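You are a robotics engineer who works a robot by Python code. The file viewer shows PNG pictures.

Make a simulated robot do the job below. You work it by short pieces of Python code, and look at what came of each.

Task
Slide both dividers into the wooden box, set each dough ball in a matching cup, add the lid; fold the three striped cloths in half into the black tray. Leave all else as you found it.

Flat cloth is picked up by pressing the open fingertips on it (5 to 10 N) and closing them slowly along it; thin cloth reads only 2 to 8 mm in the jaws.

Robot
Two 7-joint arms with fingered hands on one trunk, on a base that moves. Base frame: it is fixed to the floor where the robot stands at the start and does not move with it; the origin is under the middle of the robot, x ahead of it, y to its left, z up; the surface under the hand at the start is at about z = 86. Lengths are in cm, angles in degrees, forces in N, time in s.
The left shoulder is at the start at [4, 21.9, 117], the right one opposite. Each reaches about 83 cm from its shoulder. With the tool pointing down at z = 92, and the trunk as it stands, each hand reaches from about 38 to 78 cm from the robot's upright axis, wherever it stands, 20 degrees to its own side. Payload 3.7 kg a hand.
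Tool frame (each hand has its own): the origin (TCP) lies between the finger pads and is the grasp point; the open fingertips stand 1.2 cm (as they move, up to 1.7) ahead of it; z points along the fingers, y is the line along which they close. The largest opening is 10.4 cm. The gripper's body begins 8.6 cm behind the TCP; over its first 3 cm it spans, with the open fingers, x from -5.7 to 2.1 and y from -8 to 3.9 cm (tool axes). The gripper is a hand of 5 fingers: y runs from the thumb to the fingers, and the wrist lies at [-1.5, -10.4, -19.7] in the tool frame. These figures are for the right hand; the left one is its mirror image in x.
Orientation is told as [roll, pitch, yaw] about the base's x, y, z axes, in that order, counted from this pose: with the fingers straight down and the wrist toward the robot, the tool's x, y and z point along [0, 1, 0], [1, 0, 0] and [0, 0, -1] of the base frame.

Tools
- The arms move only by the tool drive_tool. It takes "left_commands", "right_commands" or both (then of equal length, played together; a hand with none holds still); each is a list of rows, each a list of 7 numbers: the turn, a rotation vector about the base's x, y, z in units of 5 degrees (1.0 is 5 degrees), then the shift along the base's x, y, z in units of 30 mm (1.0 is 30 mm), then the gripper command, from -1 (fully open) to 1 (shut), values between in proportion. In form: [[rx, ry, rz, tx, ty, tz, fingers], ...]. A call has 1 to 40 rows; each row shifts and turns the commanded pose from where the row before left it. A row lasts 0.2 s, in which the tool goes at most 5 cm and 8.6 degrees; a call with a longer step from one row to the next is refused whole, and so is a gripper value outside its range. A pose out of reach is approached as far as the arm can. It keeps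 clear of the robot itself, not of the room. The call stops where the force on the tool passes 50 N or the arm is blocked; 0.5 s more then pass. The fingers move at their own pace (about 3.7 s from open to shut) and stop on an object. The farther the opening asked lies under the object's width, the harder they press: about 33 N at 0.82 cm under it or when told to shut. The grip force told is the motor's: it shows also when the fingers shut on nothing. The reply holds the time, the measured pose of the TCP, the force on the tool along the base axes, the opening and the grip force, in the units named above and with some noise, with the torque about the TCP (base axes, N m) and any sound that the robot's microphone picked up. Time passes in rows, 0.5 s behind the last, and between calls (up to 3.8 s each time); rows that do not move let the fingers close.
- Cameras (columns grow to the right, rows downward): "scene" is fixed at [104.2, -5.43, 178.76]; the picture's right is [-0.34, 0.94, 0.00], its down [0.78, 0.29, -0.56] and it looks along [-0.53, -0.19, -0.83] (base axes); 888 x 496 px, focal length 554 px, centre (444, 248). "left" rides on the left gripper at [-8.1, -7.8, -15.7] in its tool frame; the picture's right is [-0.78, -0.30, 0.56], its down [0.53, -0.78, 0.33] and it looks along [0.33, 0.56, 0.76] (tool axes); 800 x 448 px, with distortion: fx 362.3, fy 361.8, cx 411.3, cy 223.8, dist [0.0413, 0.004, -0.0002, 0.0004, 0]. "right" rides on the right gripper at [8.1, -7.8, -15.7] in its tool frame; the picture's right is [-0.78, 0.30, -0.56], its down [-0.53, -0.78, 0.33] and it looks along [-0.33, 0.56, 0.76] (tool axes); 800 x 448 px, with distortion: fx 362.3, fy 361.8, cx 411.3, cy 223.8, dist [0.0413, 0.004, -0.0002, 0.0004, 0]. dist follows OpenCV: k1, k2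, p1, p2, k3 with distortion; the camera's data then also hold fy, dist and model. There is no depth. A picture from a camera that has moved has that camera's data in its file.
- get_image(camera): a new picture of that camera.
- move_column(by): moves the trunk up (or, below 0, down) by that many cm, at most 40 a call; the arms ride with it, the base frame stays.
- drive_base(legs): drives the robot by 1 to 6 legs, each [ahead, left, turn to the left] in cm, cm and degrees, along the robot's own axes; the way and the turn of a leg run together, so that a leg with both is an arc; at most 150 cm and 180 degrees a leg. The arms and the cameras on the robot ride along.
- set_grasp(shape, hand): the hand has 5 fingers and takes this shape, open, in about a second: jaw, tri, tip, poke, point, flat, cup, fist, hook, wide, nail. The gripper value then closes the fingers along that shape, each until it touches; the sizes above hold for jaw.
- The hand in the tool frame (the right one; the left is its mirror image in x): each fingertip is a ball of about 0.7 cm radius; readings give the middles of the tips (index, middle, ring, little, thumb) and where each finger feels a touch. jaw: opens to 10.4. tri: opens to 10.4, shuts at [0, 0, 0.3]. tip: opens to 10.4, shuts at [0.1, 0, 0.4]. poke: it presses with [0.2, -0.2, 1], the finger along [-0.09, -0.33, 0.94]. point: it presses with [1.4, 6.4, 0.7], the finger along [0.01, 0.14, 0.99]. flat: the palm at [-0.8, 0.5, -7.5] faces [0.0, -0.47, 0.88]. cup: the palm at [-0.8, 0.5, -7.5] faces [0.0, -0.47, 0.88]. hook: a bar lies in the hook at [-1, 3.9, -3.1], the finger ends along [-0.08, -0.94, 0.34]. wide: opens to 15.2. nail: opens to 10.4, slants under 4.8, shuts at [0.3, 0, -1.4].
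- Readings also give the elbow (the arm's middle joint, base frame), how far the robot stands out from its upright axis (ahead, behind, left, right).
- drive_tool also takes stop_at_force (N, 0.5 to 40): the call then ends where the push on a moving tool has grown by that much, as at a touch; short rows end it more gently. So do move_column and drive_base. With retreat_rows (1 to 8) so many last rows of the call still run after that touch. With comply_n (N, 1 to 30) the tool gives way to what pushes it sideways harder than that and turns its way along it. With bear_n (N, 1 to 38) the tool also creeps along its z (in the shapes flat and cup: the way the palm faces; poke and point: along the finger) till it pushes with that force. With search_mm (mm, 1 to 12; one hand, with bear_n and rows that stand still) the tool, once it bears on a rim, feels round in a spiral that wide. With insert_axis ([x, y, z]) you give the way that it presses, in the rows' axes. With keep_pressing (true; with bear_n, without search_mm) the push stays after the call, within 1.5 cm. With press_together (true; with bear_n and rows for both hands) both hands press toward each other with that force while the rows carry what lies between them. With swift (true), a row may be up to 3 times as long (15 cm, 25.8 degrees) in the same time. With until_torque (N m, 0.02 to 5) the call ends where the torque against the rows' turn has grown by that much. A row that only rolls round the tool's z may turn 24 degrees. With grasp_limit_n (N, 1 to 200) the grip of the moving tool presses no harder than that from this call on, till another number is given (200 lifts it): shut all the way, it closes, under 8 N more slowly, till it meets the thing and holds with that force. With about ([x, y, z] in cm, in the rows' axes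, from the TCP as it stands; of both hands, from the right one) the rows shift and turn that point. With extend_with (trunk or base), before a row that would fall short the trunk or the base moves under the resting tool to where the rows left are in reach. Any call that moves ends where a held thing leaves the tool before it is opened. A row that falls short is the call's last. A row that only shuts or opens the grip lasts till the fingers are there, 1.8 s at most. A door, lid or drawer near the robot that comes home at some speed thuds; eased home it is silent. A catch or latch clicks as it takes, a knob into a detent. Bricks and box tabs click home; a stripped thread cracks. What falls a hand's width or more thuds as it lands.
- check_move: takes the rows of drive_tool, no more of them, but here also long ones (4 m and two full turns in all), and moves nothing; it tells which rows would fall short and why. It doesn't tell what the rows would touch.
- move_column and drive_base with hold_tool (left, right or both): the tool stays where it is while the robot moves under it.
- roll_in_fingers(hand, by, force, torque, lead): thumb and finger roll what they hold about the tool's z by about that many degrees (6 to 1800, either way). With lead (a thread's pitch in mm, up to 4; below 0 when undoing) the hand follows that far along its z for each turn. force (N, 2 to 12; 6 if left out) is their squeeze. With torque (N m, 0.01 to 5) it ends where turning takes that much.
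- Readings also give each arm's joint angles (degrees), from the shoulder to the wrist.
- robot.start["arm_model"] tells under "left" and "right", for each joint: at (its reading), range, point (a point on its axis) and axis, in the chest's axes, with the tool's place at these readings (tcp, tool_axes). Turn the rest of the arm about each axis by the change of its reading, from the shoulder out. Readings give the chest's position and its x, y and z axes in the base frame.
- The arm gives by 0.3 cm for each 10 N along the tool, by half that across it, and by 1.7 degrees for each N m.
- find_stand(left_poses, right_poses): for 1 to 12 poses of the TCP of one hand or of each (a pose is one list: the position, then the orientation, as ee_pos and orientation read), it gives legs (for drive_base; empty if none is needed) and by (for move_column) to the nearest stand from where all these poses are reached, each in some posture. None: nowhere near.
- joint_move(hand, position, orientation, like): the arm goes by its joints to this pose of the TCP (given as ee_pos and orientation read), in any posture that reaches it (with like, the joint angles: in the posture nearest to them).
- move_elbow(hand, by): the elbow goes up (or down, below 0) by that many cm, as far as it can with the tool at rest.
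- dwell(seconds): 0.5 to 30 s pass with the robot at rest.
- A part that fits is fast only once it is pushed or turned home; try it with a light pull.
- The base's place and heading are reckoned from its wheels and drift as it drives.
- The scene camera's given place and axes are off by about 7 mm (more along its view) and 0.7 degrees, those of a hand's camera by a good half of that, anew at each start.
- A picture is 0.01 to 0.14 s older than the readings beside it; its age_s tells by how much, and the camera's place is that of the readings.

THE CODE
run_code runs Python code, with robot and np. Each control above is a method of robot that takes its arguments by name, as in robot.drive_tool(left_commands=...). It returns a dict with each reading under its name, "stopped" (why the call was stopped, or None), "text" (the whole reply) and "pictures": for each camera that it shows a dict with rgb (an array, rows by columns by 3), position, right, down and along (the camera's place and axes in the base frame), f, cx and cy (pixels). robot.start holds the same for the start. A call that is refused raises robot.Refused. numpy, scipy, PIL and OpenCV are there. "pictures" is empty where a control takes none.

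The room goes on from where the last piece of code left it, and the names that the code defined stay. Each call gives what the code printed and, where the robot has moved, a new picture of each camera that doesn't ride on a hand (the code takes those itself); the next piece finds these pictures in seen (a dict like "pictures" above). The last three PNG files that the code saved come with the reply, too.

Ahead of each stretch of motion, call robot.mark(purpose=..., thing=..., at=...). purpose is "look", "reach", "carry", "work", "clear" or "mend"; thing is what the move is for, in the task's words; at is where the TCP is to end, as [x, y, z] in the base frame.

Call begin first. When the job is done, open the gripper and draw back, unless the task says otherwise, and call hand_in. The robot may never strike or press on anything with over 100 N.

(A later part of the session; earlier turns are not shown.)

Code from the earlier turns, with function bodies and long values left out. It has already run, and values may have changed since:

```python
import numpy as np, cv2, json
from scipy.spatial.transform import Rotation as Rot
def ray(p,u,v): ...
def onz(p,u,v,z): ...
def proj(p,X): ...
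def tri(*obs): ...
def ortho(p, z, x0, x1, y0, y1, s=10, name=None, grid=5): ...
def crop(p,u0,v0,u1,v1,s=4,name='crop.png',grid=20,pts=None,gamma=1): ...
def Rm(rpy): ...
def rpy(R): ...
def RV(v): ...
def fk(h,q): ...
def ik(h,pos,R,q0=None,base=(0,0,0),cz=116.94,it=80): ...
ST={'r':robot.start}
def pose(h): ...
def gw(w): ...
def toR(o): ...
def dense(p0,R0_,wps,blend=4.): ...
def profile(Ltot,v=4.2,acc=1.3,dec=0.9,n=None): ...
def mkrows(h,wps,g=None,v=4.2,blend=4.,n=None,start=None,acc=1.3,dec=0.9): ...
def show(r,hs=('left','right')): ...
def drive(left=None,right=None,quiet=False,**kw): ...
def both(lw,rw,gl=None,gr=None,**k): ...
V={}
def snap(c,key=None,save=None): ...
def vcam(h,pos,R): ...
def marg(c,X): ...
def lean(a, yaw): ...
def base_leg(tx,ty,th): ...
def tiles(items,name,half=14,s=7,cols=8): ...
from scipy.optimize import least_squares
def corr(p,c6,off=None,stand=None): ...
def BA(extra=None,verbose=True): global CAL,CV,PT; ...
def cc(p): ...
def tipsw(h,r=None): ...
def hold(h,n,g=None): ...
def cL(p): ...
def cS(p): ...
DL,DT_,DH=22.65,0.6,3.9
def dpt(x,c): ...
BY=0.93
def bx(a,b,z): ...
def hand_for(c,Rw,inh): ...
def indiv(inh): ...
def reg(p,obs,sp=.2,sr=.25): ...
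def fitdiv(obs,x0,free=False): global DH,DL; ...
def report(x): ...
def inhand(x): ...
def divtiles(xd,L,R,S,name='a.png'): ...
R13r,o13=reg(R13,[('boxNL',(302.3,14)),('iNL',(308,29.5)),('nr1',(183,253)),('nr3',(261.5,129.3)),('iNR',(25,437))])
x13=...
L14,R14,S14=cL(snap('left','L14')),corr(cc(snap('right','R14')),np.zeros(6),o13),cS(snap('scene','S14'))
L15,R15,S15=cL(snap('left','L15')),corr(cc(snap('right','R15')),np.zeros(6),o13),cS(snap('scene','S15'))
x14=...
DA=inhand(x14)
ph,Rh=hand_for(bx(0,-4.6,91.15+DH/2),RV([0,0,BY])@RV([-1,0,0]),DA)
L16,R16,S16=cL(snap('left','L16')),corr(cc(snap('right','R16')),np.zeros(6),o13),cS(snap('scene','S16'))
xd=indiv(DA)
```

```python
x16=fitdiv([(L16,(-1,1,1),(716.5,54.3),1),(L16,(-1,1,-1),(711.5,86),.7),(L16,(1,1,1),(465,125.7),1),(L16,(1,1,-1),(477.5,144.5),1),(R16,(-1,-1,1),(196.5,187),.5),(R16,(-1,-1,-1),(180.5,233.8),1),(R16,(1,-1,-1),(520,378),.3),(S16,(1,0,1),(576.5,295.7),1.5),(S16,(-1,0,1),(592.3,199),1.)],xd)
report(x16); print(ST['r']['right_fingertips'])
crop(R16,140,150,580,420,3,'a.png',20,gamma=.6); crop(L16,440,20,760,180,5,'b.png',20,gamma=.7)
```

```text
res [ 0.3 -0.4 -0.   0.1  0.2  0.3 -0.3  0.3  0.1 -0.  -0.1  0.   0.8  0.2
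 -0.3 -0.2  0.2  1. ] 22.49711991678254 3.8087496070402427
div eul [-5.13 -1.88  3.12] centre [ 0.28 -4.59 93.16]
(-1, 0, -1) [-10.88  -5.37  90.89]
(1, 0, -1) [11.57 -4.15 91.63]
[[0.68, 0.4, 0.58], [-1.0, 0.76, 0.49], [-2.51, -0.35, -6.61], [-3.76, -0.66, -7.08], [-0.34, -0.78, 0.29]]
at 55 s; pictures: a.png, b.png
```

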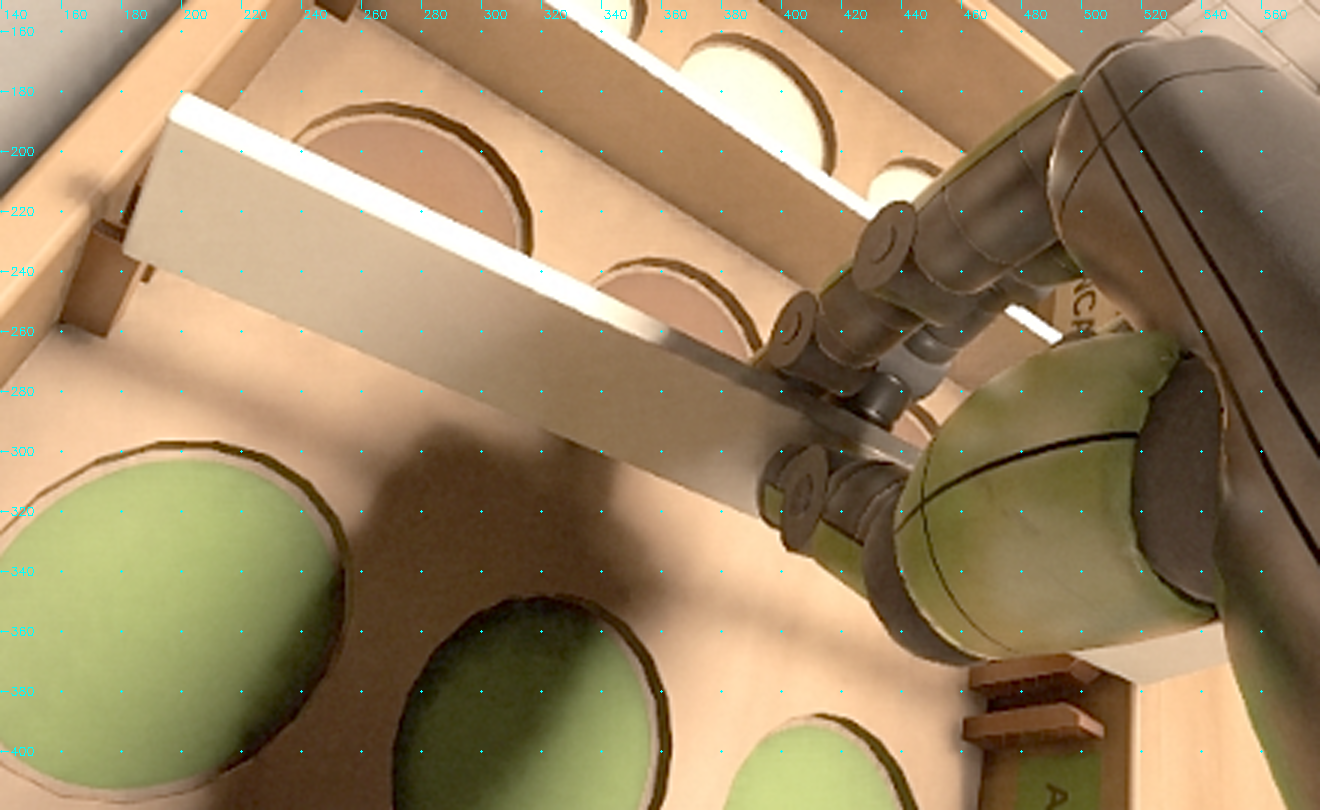

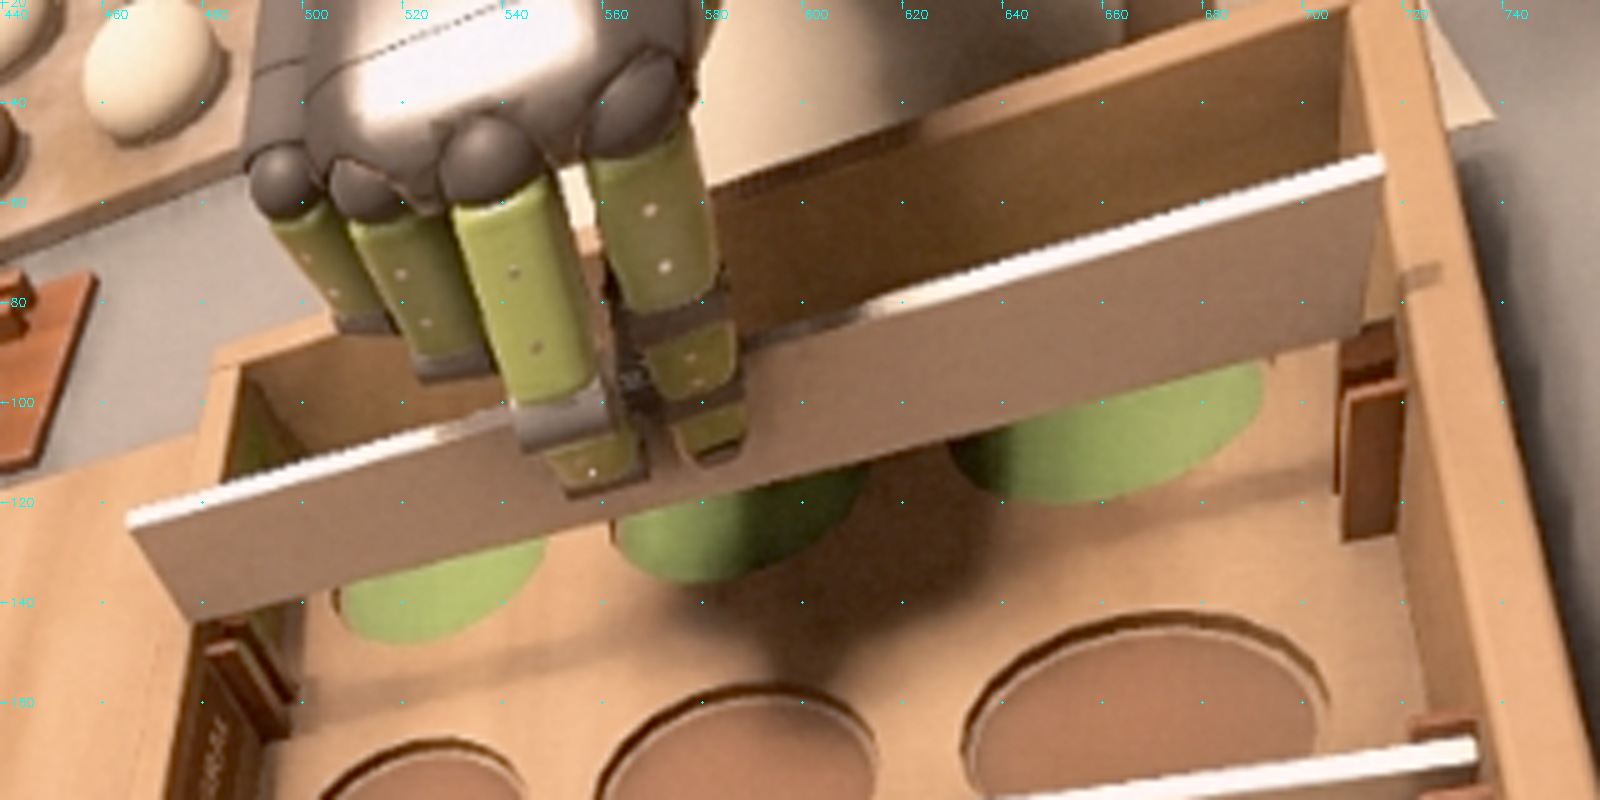

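```python
def divpose(near,far,roll):  # bottom mid points in box coordinates -> centre, rotation
    n=bx(*near); f=bx(*far); d=(f-n)/np.linalg.norm(f-n)
    Rw=Rot.from_euler('xyz',[roll,-np.degrees(np.arcsin(d[2])),np.degrees(np.arctan2(d[1],d[0]))],degrees=True).as_matrix()
    return f-Rw@[DL/2,0,-DH/2],Rw
DA=inhand(x16)
w1=hand_for(*divpose((-10.9,-4.62,90.95),(11.57,-4.2,91.63),-4),DA)
w2=hand_for(*divpose((-10.9,-4.62,89.9),(11.57,-4.2,91.63),-3),DA)
print(w1[0],rpy(w1[1]),w2[0],rpy(w2[1]))
robot.mark(purpose="work",thing="second divider",at=w2[0].round(1).tolist())
r=drive(right=mkrows('right',[w1,w2],v=.45,acc=.2,dec=.25,blend=.2),stop_at_force=4)
L17,R17,S17=cL(snap('left','L17')),corr(cc(snap('right','R17')),np.zeros(6),o13),cS(snap('scene','S17'))
xd=indiv(DA); report(xd); divtiles(xd,L17,R17,S17); crop(R17,140,150,580,420,3,'b.png',20,gamma=.6)
```

```text
[42.30675185  0.17344922 94.78526199] [ 0.45083346 -7.90692551 86.85827761] [42.17444304  0.10756141 94.24242194] [-2.15096697 -9.13113099 87.29731717]
t=56.9 stopped=None base=[9.21, -17.7, 24.5] cz=121.97
 right: [42.13, 0.1, 94.2] [-2.2, -8.9, 87.6] F=[-0.2, -0.4, -0.1] M=[-0.01, -0.02, 0.01] gap=0.0 gf=20.1 q=[33, 25, -50, 126, 41, -76, 6] el=[43.22, -39.21, 98.1]
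 right_touch: [[0.71, 0.14, 0.41], [-1.09, 0.27, 0.24], None, None, [-0.11, -0.48, 0.32]]
div eul [-3.24 -4.43  1.38] centre [ 0.17 -4.32 92.62]
(-1, 0, -1) [-10.9   -4.7   89.86]
(1, 0, -1) [11.53 -4.16 91.59]
at 57 s; pictures: scene, a.png, b.png
```

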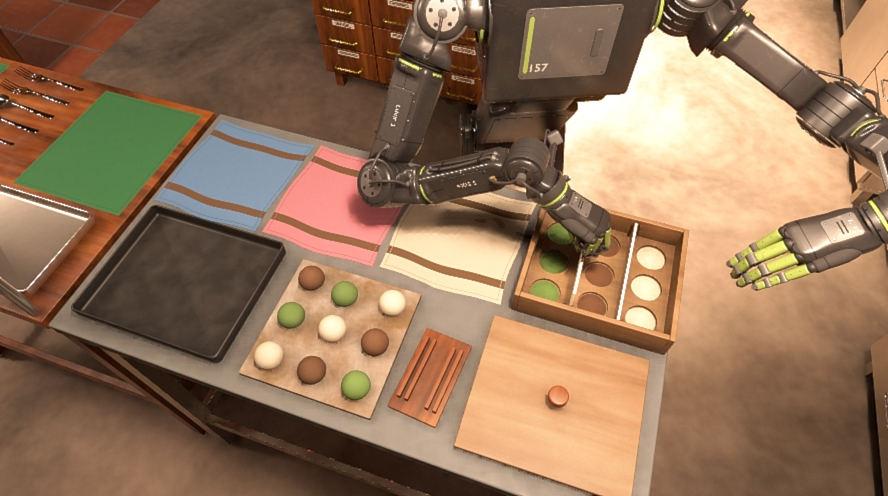

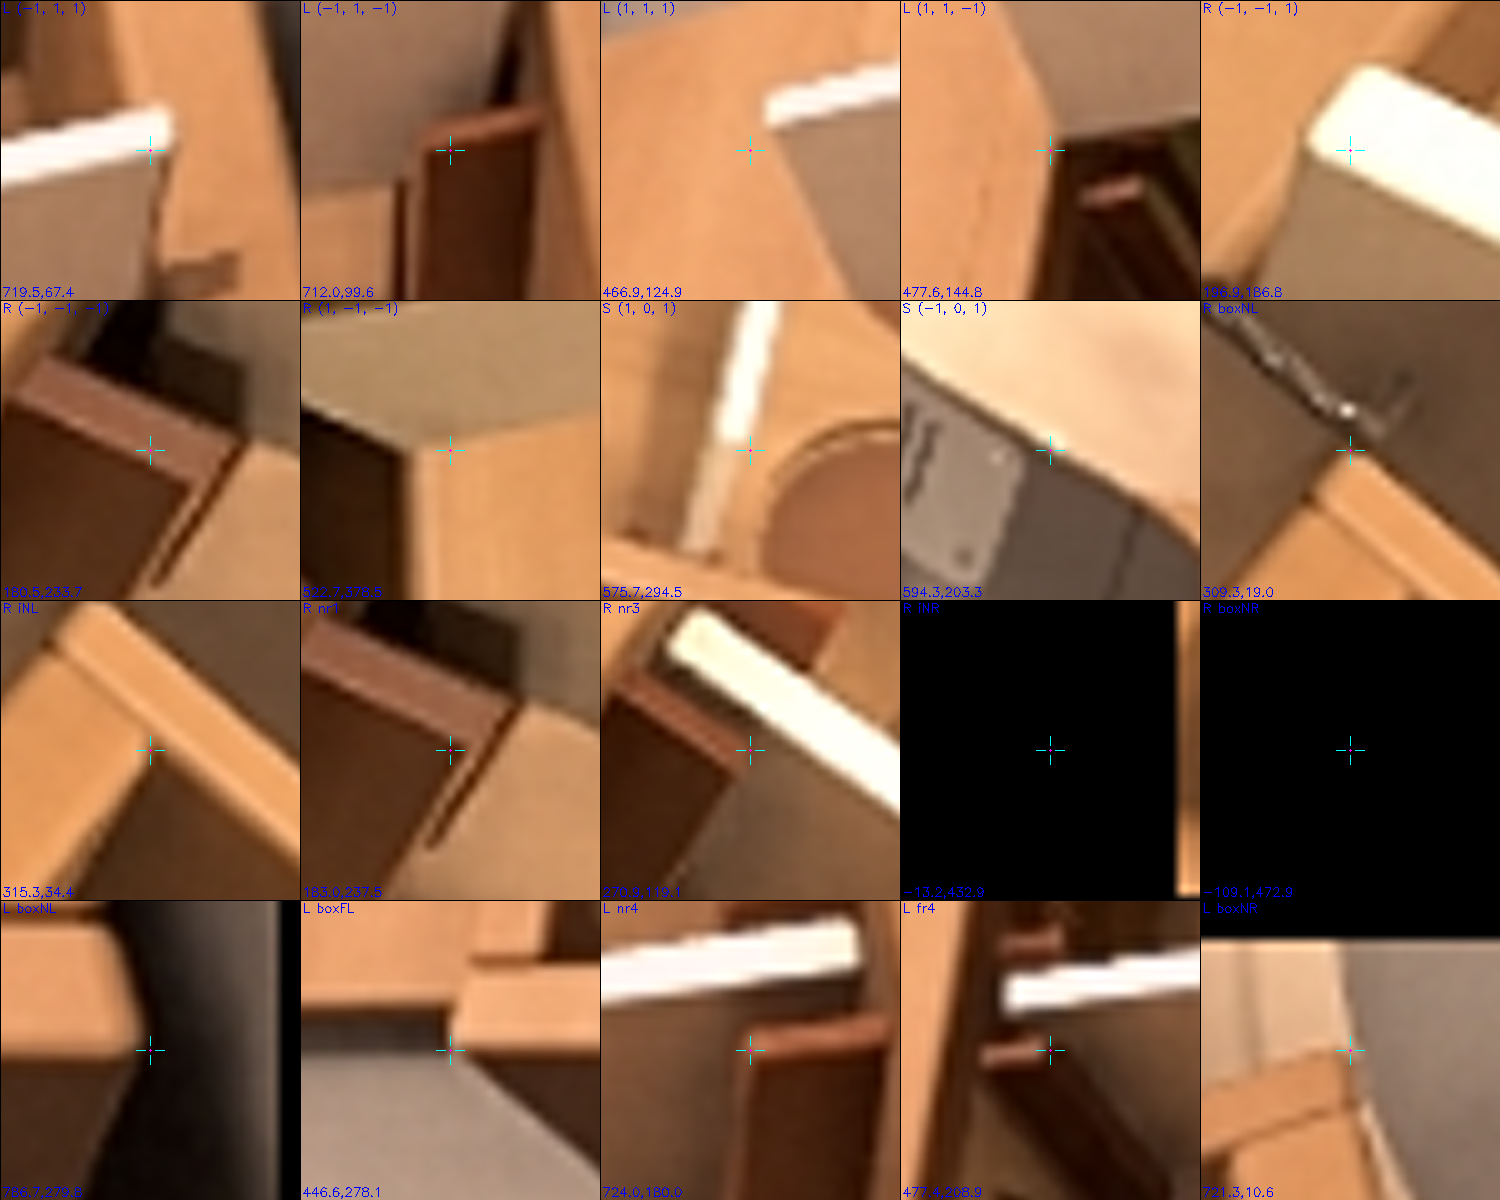

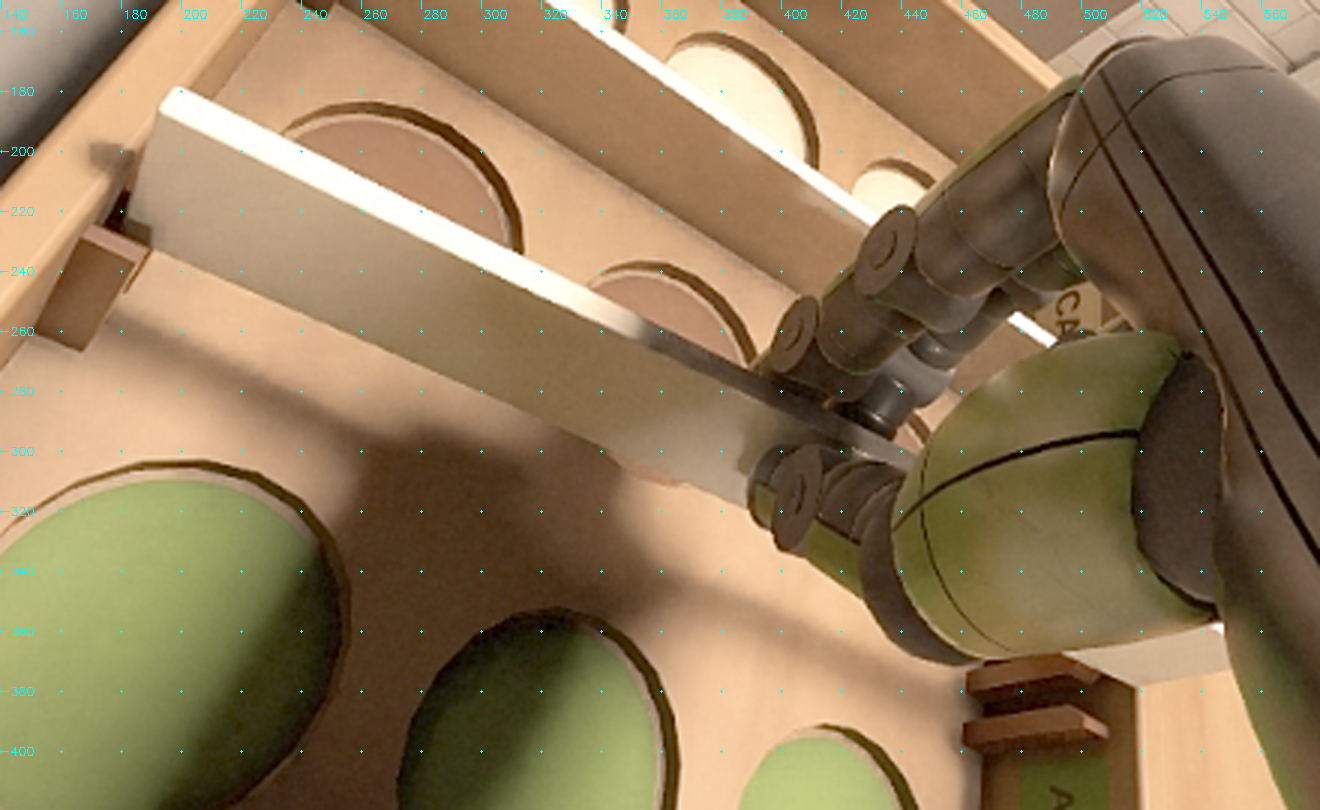

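```python
w1=hand_for(*divpose((-11.1,-4.62,89.8),(11.33,-4.5,91.2),-3),DA)
w2=hand_for(*divpose((-11.15,-4.6,89.5),(11.35,-4.6,89.6),-2.5),DA)
w3=hand_for(*divpose((-11.15,-4.6,86.4),(11.35,-4.6,86.4),-2.5),DA)
robot.mark(purpose="work",thing="second divider",at=(w3[0]+[0,0,.5]).round(1).tolist())
r=drive(right=mkrows('right',[w1,w2,w3],v=.5,acc=.2,dec=.5,blend=.3),stop_at_force=4)
L18,R18,S18=cL(snap('left','L18','l.png')),corr(cc(snap('right','R18','r.png')),np.zeros(6),o13),cS(snap('scene','S18'))
report(indiv(DA))
```

```text
t=60.3 stopped=stopped in row 14 (right hand): the force on the tool changed by as much as was asked; the commanded pose now lies on the row's line, as far along as the tool got base=[9.21, -17.7, 24.5] cz=121.97
 right: [42.21, -0.14, 90.41] [2.2, -9.7, 85.3] F=[-0.3, -0.2, 1.6] M=[-0.02, -0.03, 0.01] gap=0.0 gf=20.1 q=[28, 27, -50, 122, 42, -68, 4] el=[41.29, -41.09, 97.0]
 right_touch: [[0.78, 0.13, 0.44], [-1.11, 0.21, 0.23], None, None, [-0.26, -0.39, 0.24]]
div eul [-2.06 -0.18 -0.25] centre [ 0.12 -4.54 88.8 ]
(-1, 0, -1) [-11.12  -4.56  86.86]
(1, 0, -1) [11.38 -4.66 86.93]
at 60 s; pictures: scene, l.png, r.png
```

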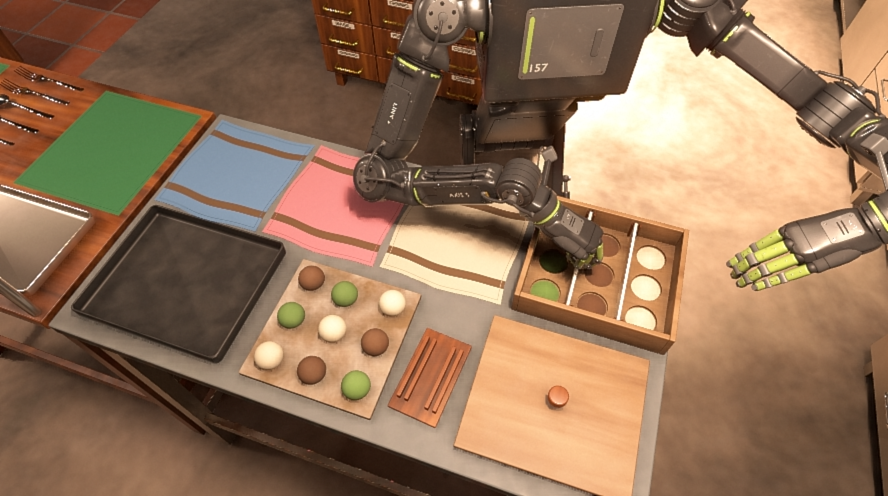

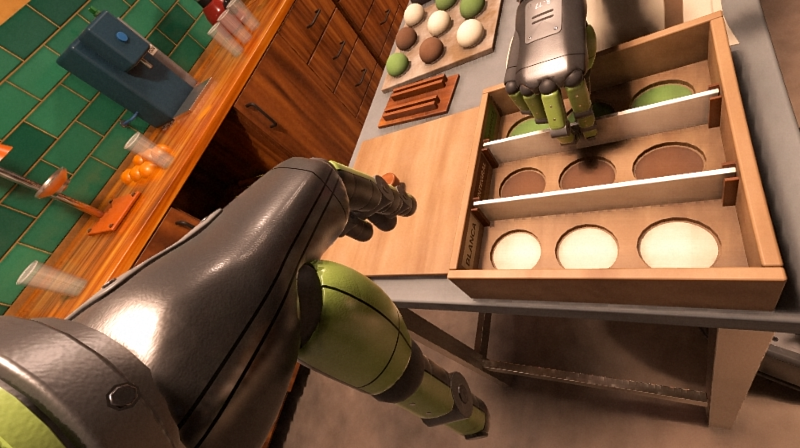

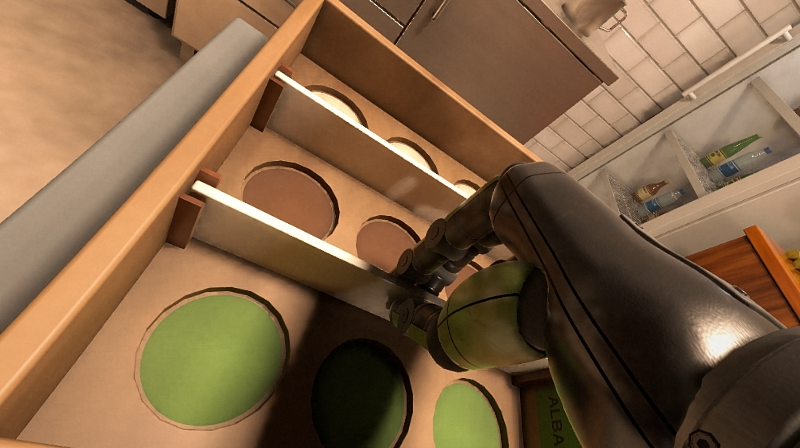

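```python
def cv_(k): q=dict(CV[k]); q['rgb']=V[k]['rgb']; return q
Sx=cS(V['S13'])
ortho(Sx,88.3,55,86,-54,-24,28,'a.png',grid=2)
ortho(cv_('L1'),87.0,28,57,-12,21,28,'b.png',grid=2)
crop(V['R2'],280,220,520,448,4,'c.png',20)
```

```text
at 60 s; pictures: a.png, b.png, c.png
```

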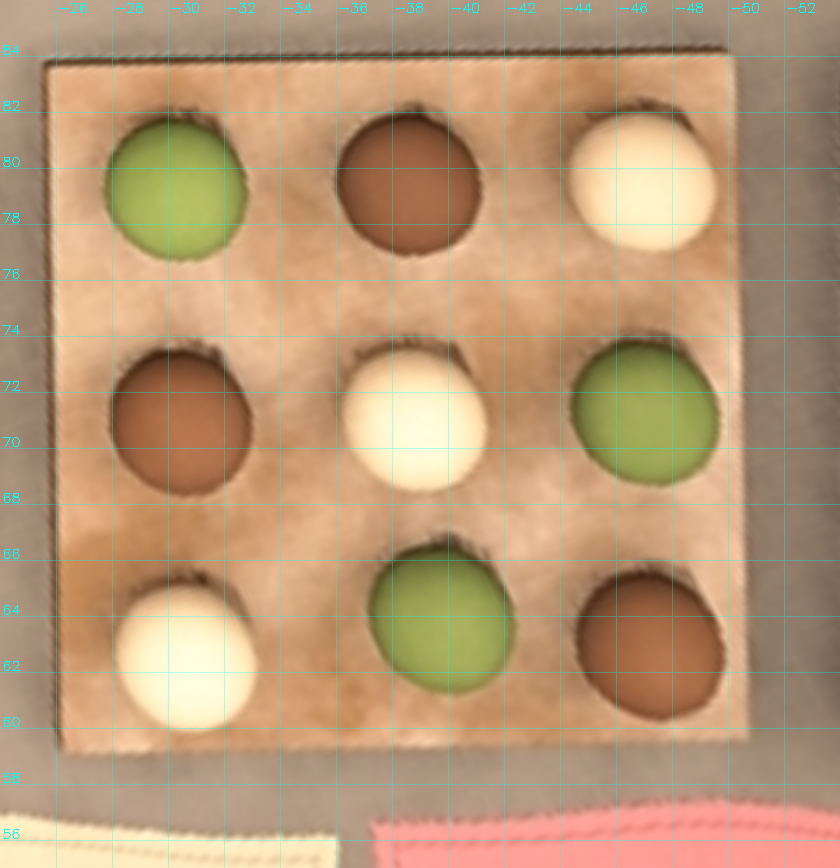

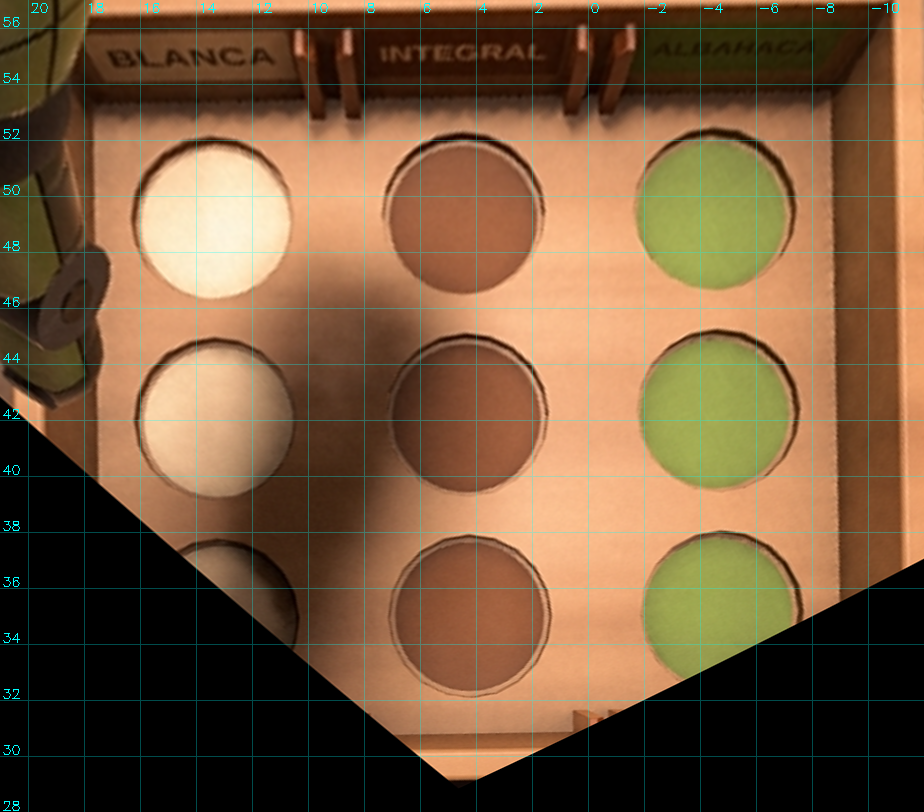

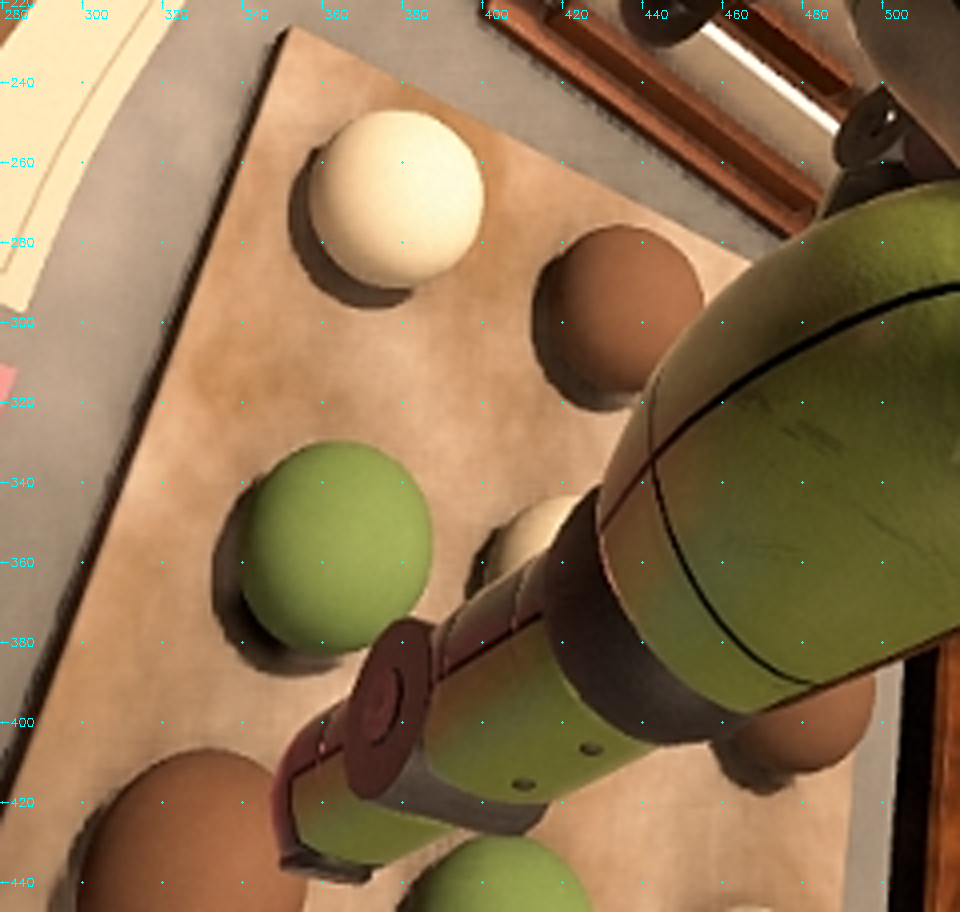

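```python
from scipy.ndimage import map_coordinates,gaussian_filter
from scipy.optimize import minimize
def outline(p,c,a,h,n=48,k=1.):
    Sc=np.array([a,a,h])*k; o=(np.array(p['position'])-c)/Sc; d=np.linalg.norm(o); w=o/d
    u=np.cross(w,[0,0,1.]);u/=np.linalg.norm(u);v=np.cross(w,u); t=np.linspace(0,2*np.pi,n,endpoint=False)
    X=w/d+np.sqrt(1-1/d**2)*(np.outer(np.cos(t),u)+np.outer(np.sin(t),v))
    return proj(p,c+X*Sc)
def samp(im,uv): return np.stack([map_coordinates(im[...,i],[uv[:,1],uv[:,0]],order=1,mode='nearest') for i in range(3)],1)
def edgescore(p,im,c,a,h):
    o=outline(p,c,a,h); m=o.mean(0); n=(o-m)/np.linalg.norm(o-m,axis=1)[:,None]
    return np.sqrt(np.linalg.norm(samp(im,o+n*.8)-samp(im,o-n*.8),axis=1)+1).mean()
def prep(p): return gaussian_filter(p['rgb'].astype(float),(.7,.7,0))
init={'w1':(62.7,-30.6),'g1':(64,-39.7),'b1':(63,-47.1),'b2':(70.9,-30.4),'w2':(71.1,-38.7),'g2':(71.3,-47),'g3':(79.3,-30.3),'b3':(79.5,-38.6),'w3':(79.6,-46.9)}
vis={'w1':['R2','L3'],'g1':['R2','R0'],'b1':['R0'],'b2':['L3'],'w2':['R0','L3'],'g2':['R0'],'g3':['L3'],'b3':['L3'],'w3':['R0']}
CAMS={k:cv_(k) for k in('R2','R0','L3')}; CAMS['S']=Sx; IM={k:prep(p) for k,p in CAMS.items()}
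BALL={}
for k,(x,y) in init.items():
    f=lambda q:-sum(edgescore(CAMS[v],IM[v],q[:3],q[3],q[4]) for v in vis[k]+['S'])
    q0=np.array([x,y,88.4,2.45,2.1]); s=minimize(f,q0,method='Nelder-Mead',options=dict(initial_simplex=np.vstack([q0,q0+.15*np.eye(5)]),xatol=.005,fatol=1e-4))
    BALL[k]=s.x; print(k,s.x.round(2))
for v,n in(('R2','a.png'),('R0','b.png')):
    pts=np.vstack([outline(CAMS[v],b[:3],b[3],b[4],24) for b in BALL.values()])
    crop(CAMS[v],*((280,220,520,448) if v=='R2' else (260,0,480,140)),4,n,0,pts=pts)
```

```text
w1 [ 62.37 -30.69  88.35   2.29   1.77]
g1 [ 64.16 -39.66  88.71   2.55   2.15]
b1 [ 62.72 -47.33  87.7    2.49   2.48]
b2 [ 70.66 -30.67  87.4    2.5    2.83]
w2 [ 71.12 -38.66  88.67   2.3    2.05]
g2 [ 71.36 -46.96  88.5    2.53   1.93]
g3 [ 79.09 -30.48  87.72   2.59   1.74]
b3 [ 79.28 -38.75  87.98   2.53   2.  ]
w3 [ 79.49 -46.91  88.38   2.37   1.51]
at 60 s; pictures: a.png, b.png
```

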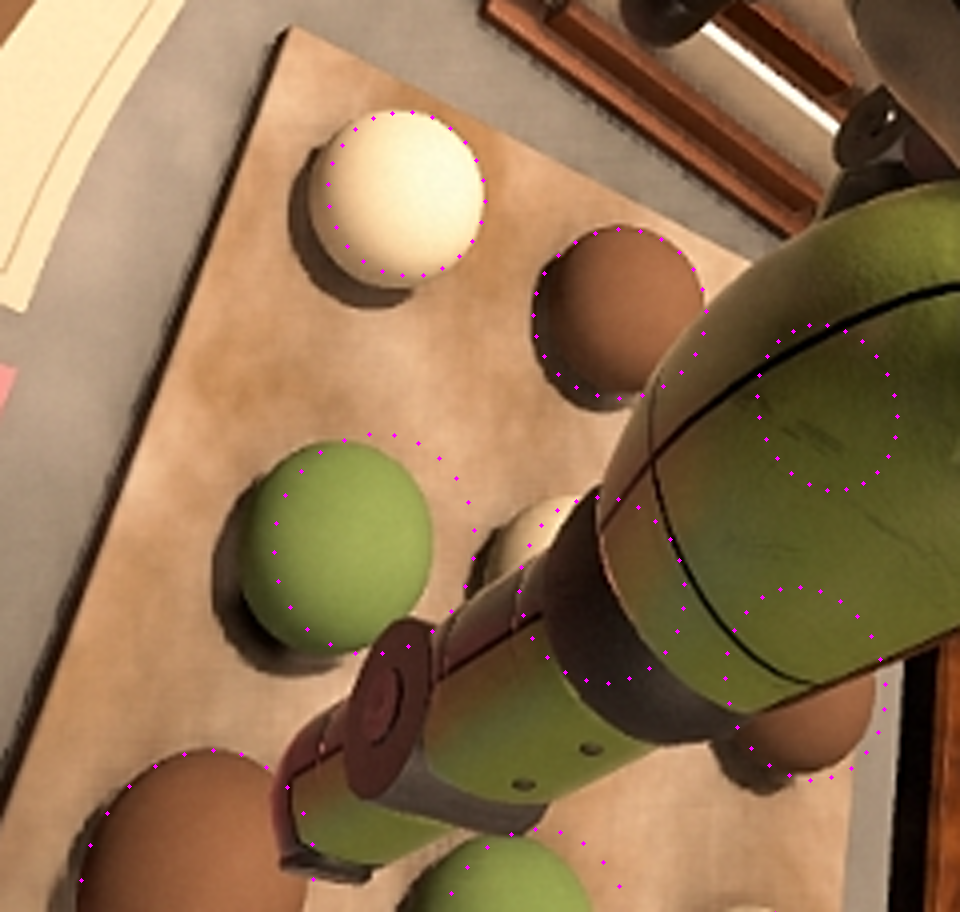

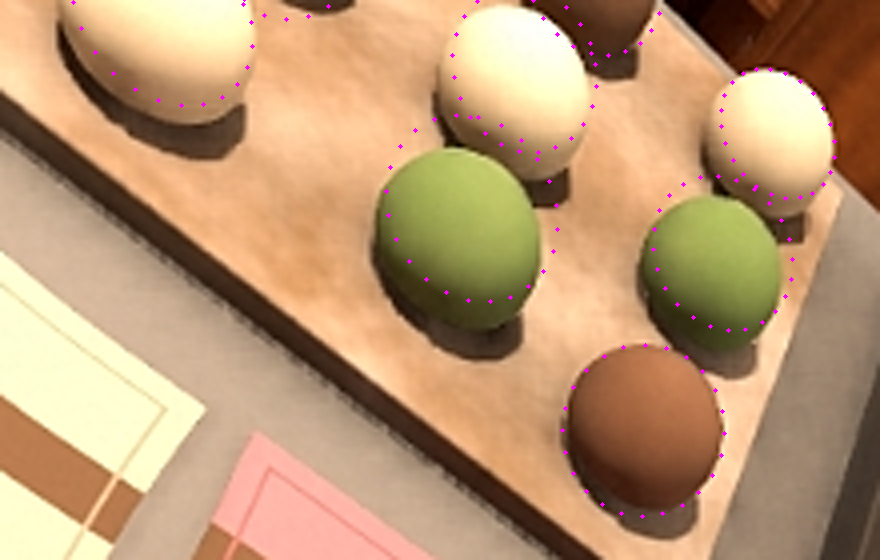

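```python
def greenc(p,seed,box):
    a=p['rgb'].astype(float); m=((a[...,1]-a[...,0])/(a[...,1]+a[...,0]+10)>0.0).astype(np.uint8)
    mm=np.zeros_like(m); u0,v0,u1,v1=box; mm[v0:v1,u0:u1]=m[v0:v1,u0:u1]
    n,lab=cv2.connectedComponents(mm); c=cv2.findContours((lab==lab[seed[1],seed[0]]).astype(np.uint8),cv2.RETR_EXTERNAL,cv2.CHAIN_APPROX_NONE)[0][0][:,0,:].astype(float)
    return c
CT={'R2':greenc(CAMS['R2'],(363,355),(335,325,392,385)),'R0':greenc(CAMS['R0'],(374,58),(350,33,400,86)),'S':greenc(CAMS['S'],(344,293),(326,276,362,311))}
def bun(q,n=24,m=60):
    x,y,z,a,h1,h2=q; t=np.linspace(-np.pi/2,np.pi/2,n); f=np.linspace(0,2*np.pi,m,endpoint=False)
    rr=a*np.cos(t); zz=np.where(t>0,h1,h2)*np.sin(t)
    return np.stack([x+np.outer(rr,np.cos(f)).ravel(),y+np.outer(rr,np.sin(f)).ravel(),z+np.repeat(zz,m)],1)
dirs=np.array([[np.cos(t),np.sin(t)] for t in np.linspace(0,2*np.pi,24,endpoint=False)])
def resb(q):
    X=bun(q); return np.concatenate([(proj(CAMS[v],X)@dirs.T).max(0)-((c@dirs.T).max(0)+.5) for v,c in CT.items()]+[[(q[2]-q[5]-86.3)*3]])
s=least_squares(resb,[63.8,-39.8,87.8,2.5,2.1,1.5],loss='soft_l1'); print(s.x.round(2),np.abs(s.fun).mean())
crop(cL(V['L18']),380,0,500,90,10,'a.png',10,pts=proj(cL(V['L18']),bun(s.x,8,12)))
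```

```text
[ 63.68 -39.84  87.9    2.32   2.2    0.33] 0.8004672963732011
at 60 s; pictures: a.png
```

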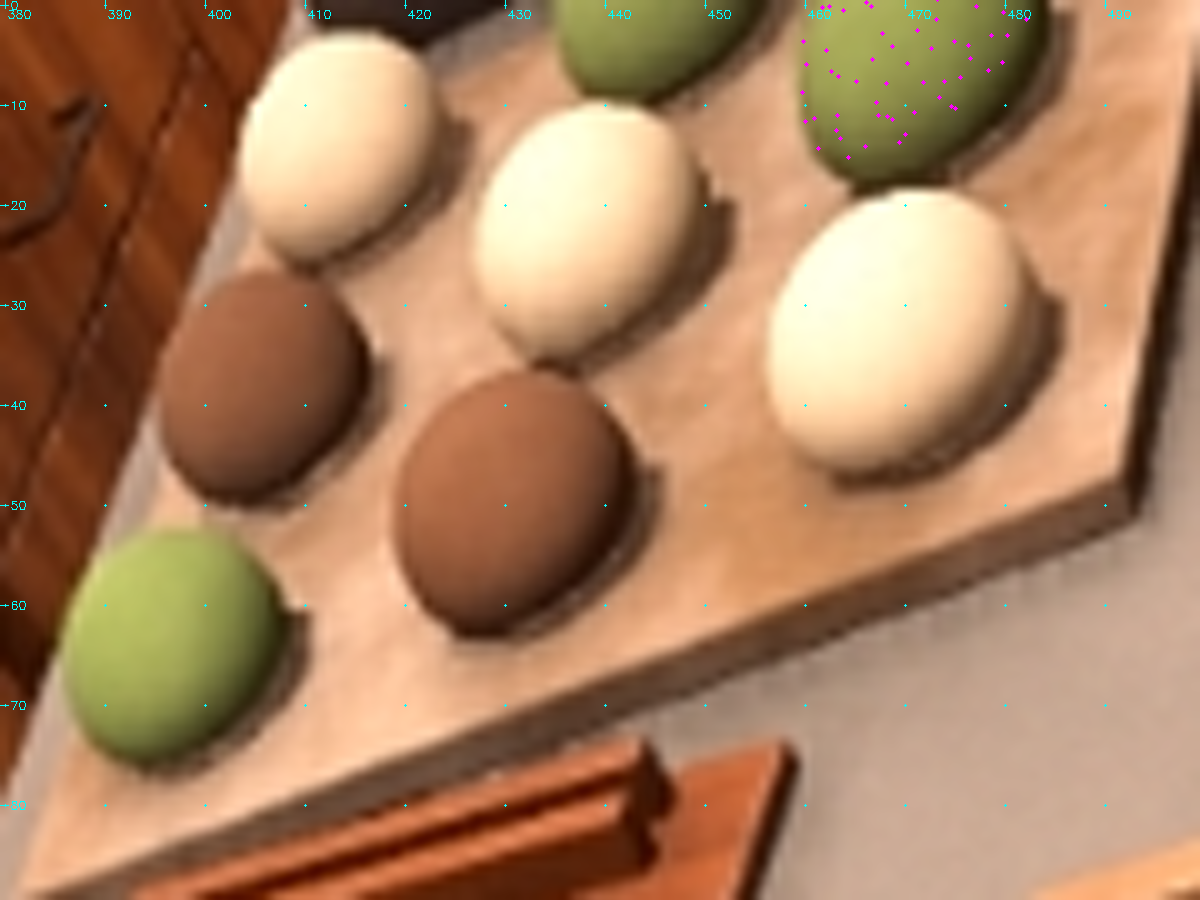

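```python
from scipy.spatial import ConvexHull
CAMS['L18']=cL(V['L18'])
OUT={'L18':[(456.3,34),(458,27),(463,20.5),(470,18.2),(476,19),(481,24),(484,30),(483,35),(478,41.5),(471,45.8),(465,46.8),(460,44.5),(457,40)],
'R2':[(356.5,268),(379,246.7),(400,270),(379,291.3),(363,285),(363,253.3),(394,254),(394.5,285)],'S':[(379,302),(405,302),(392,289),(392,314.8)],
'R0':[(275,5),(280,18),(292,27.5),(307,31),(319,25),(323.5,12)]}
def sd(uv,pts):
    h=ConvexHull(uv); return (np.array(pts)@h.equations[:,:2].T+h.equations[:,2]).max(1)
s=least_squares(lambda q:np.concatenate([sd(proj(CAMS[v],bun(q)),pts) for v,pts in OUT.items()]),[62.3,-30.7,87.8,2.5,2.2,1.4]); print(s.x.round(2),s.fun.round(1))
qb=s.x.copy()
# centres in the scene picture (outline middles), shifted like w1
cen=lambda uv:(uv.max(0)+uv.min(0))/2
ORT={'w1':(62.55,-30.62),'g1':(63.95,-39.75),'b1':(62.95,-47.2),'b2':(70.95,-30.45),'w2':(71.15,-38.75),'g2':(71.3,-47.05),'g3':(79.3,-30.25),'b3':(79.45,-38.6),'w3':(79.6,-46.9)}
BALL={}
for k,(x,y) in ORT.items():
    uv=proj(Sx,[x,y,88.3])[0]
    s2=least_squares(lambda q:cen(proj(Sx,bun([q[0],q[1],*qb[2:]])))-uv,[x,y]); BALL[k]=s2.x.round(2)
print(BALL)
crop(Sx,245,255,420,410,7,'a.png',0,pts=np.vstack([ (lambda uv:uv[ConvexHull(uv).vertices][::3])(proj(Sx,bun([*b,*qb[2:]]))) for b in BALL.values()]))
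```

```text
[ 62.27 -30.75  87.72   2.48   2.69   1.56] [ 0.3  0.2  0.2 -0.2  0.1 -0.5  0.3  0.3 -0.2 -0.4 -0.3 -0.3  0.3  0.4
  0.4 -0.3 -0.   0.6 -0.1 -0.5  0.8 -0.2 -0.4 -0.3  0.1 -0.2  1.   0.1
 -0.8 -0.8  0.2]
{'w1': array([ 62.38, -30.73]), 'g1': array([ 63.79, -39.9 ]), 'b1': array([ 62.8 , -47.37]), 'b2': array([ 70.8 , -30.57]), 'w2': array([ 71.01, -38.9 ]), 'g2': array([ 71.16, -47.23]), 'g3': array([ 79.17, -30.38]), 'b3': array([ 79.32, -38.76]), 'w3': array([ 79.48, -47.09])}
at 60 s; pictures: a.png
```

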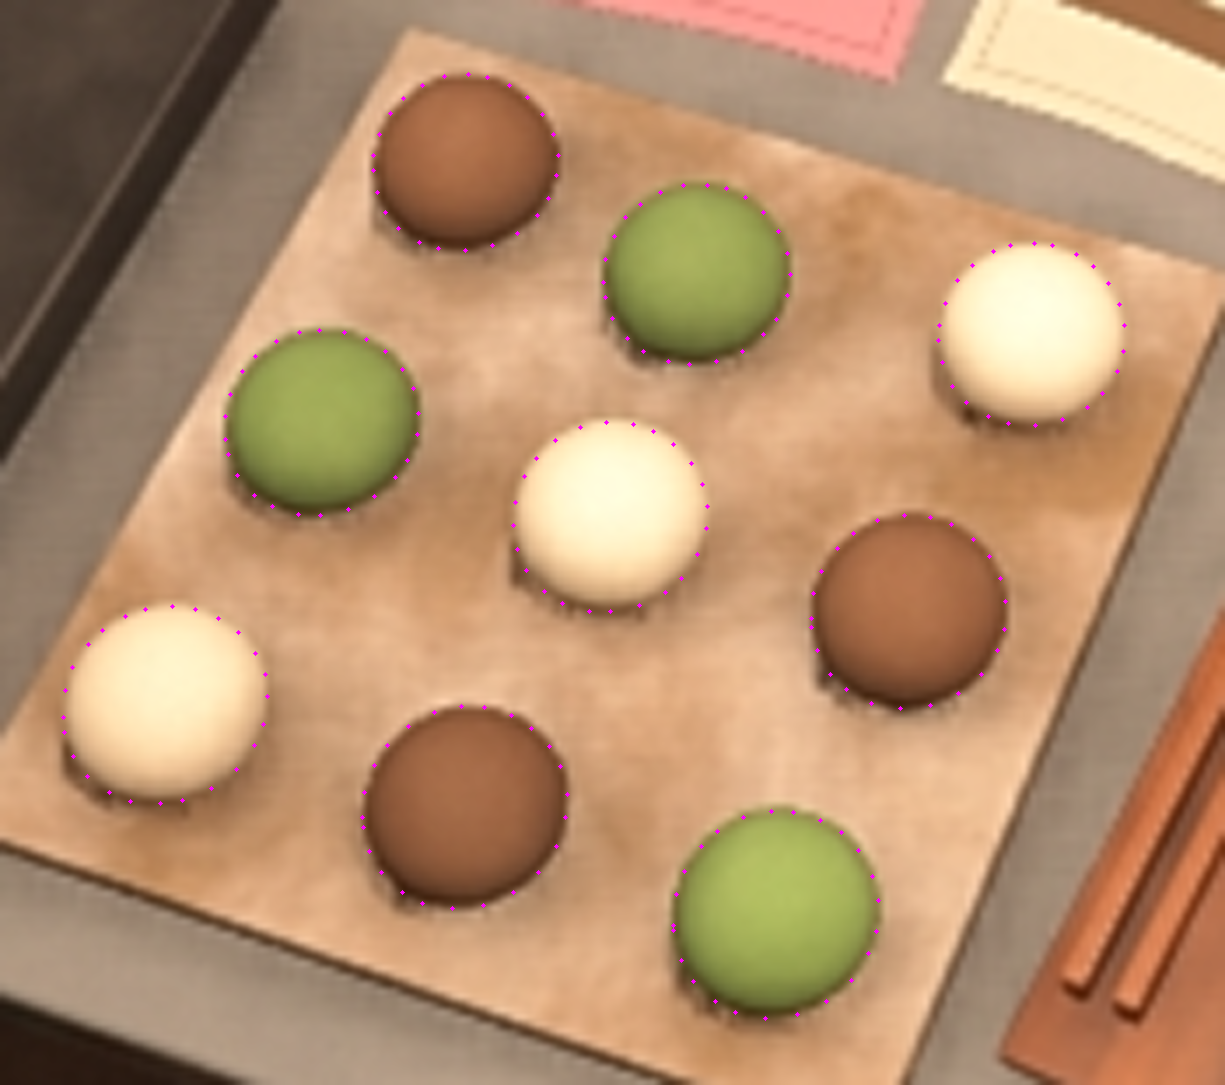

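```python
TC=corr(vcam('right',[0,0,0],np.eye(3)),CAL['right'])
def onx(uv,x):
    o,d=ray(TC,*uv); return (o+d*(x-o[0])/d[0]).round(2)
for n,pip,dip,ip in [('3.3',(442,197),(412.5,224.5),(393,349)),('0.4',(434,221),(403,250),(403,310)),('10.2',(453,190),(430,201),(378,396))]:
    print(n,[onx(pip,x).tolist() for x in(1.7,)],[onx(dip,x).tolist() for x in(1.6,)],[onx(ip,x).tolist() for x in(.85,)])
crop(V['R2'],330,140,570,448,4,'a.png',20,gamma=.6)
crop(V['L12'],320,0,430,90,10,'b.png',10,gamma=.6)
crop(V['S2'],280,130,400,230,9,'c.png',10,gamma=.7)
```

```text
3.3 [[1.7, 3.81, -3.02]] [[1.6, 3.11, -0.6]] [[0.85, -3.62, -1.69]]
0.4 [[1.7, 2.23, -3.05]] [[1.6, 1.4, -0.64]] [[0.85, -1.76, -1.39]]
10.2 [[1.7, 3.82, -3.87]] [[1.6, 4.31, -1.65]] [[0.85, -5.51, -1.76]]
at 60 s; pictures: a.png, b.png, c.png
```

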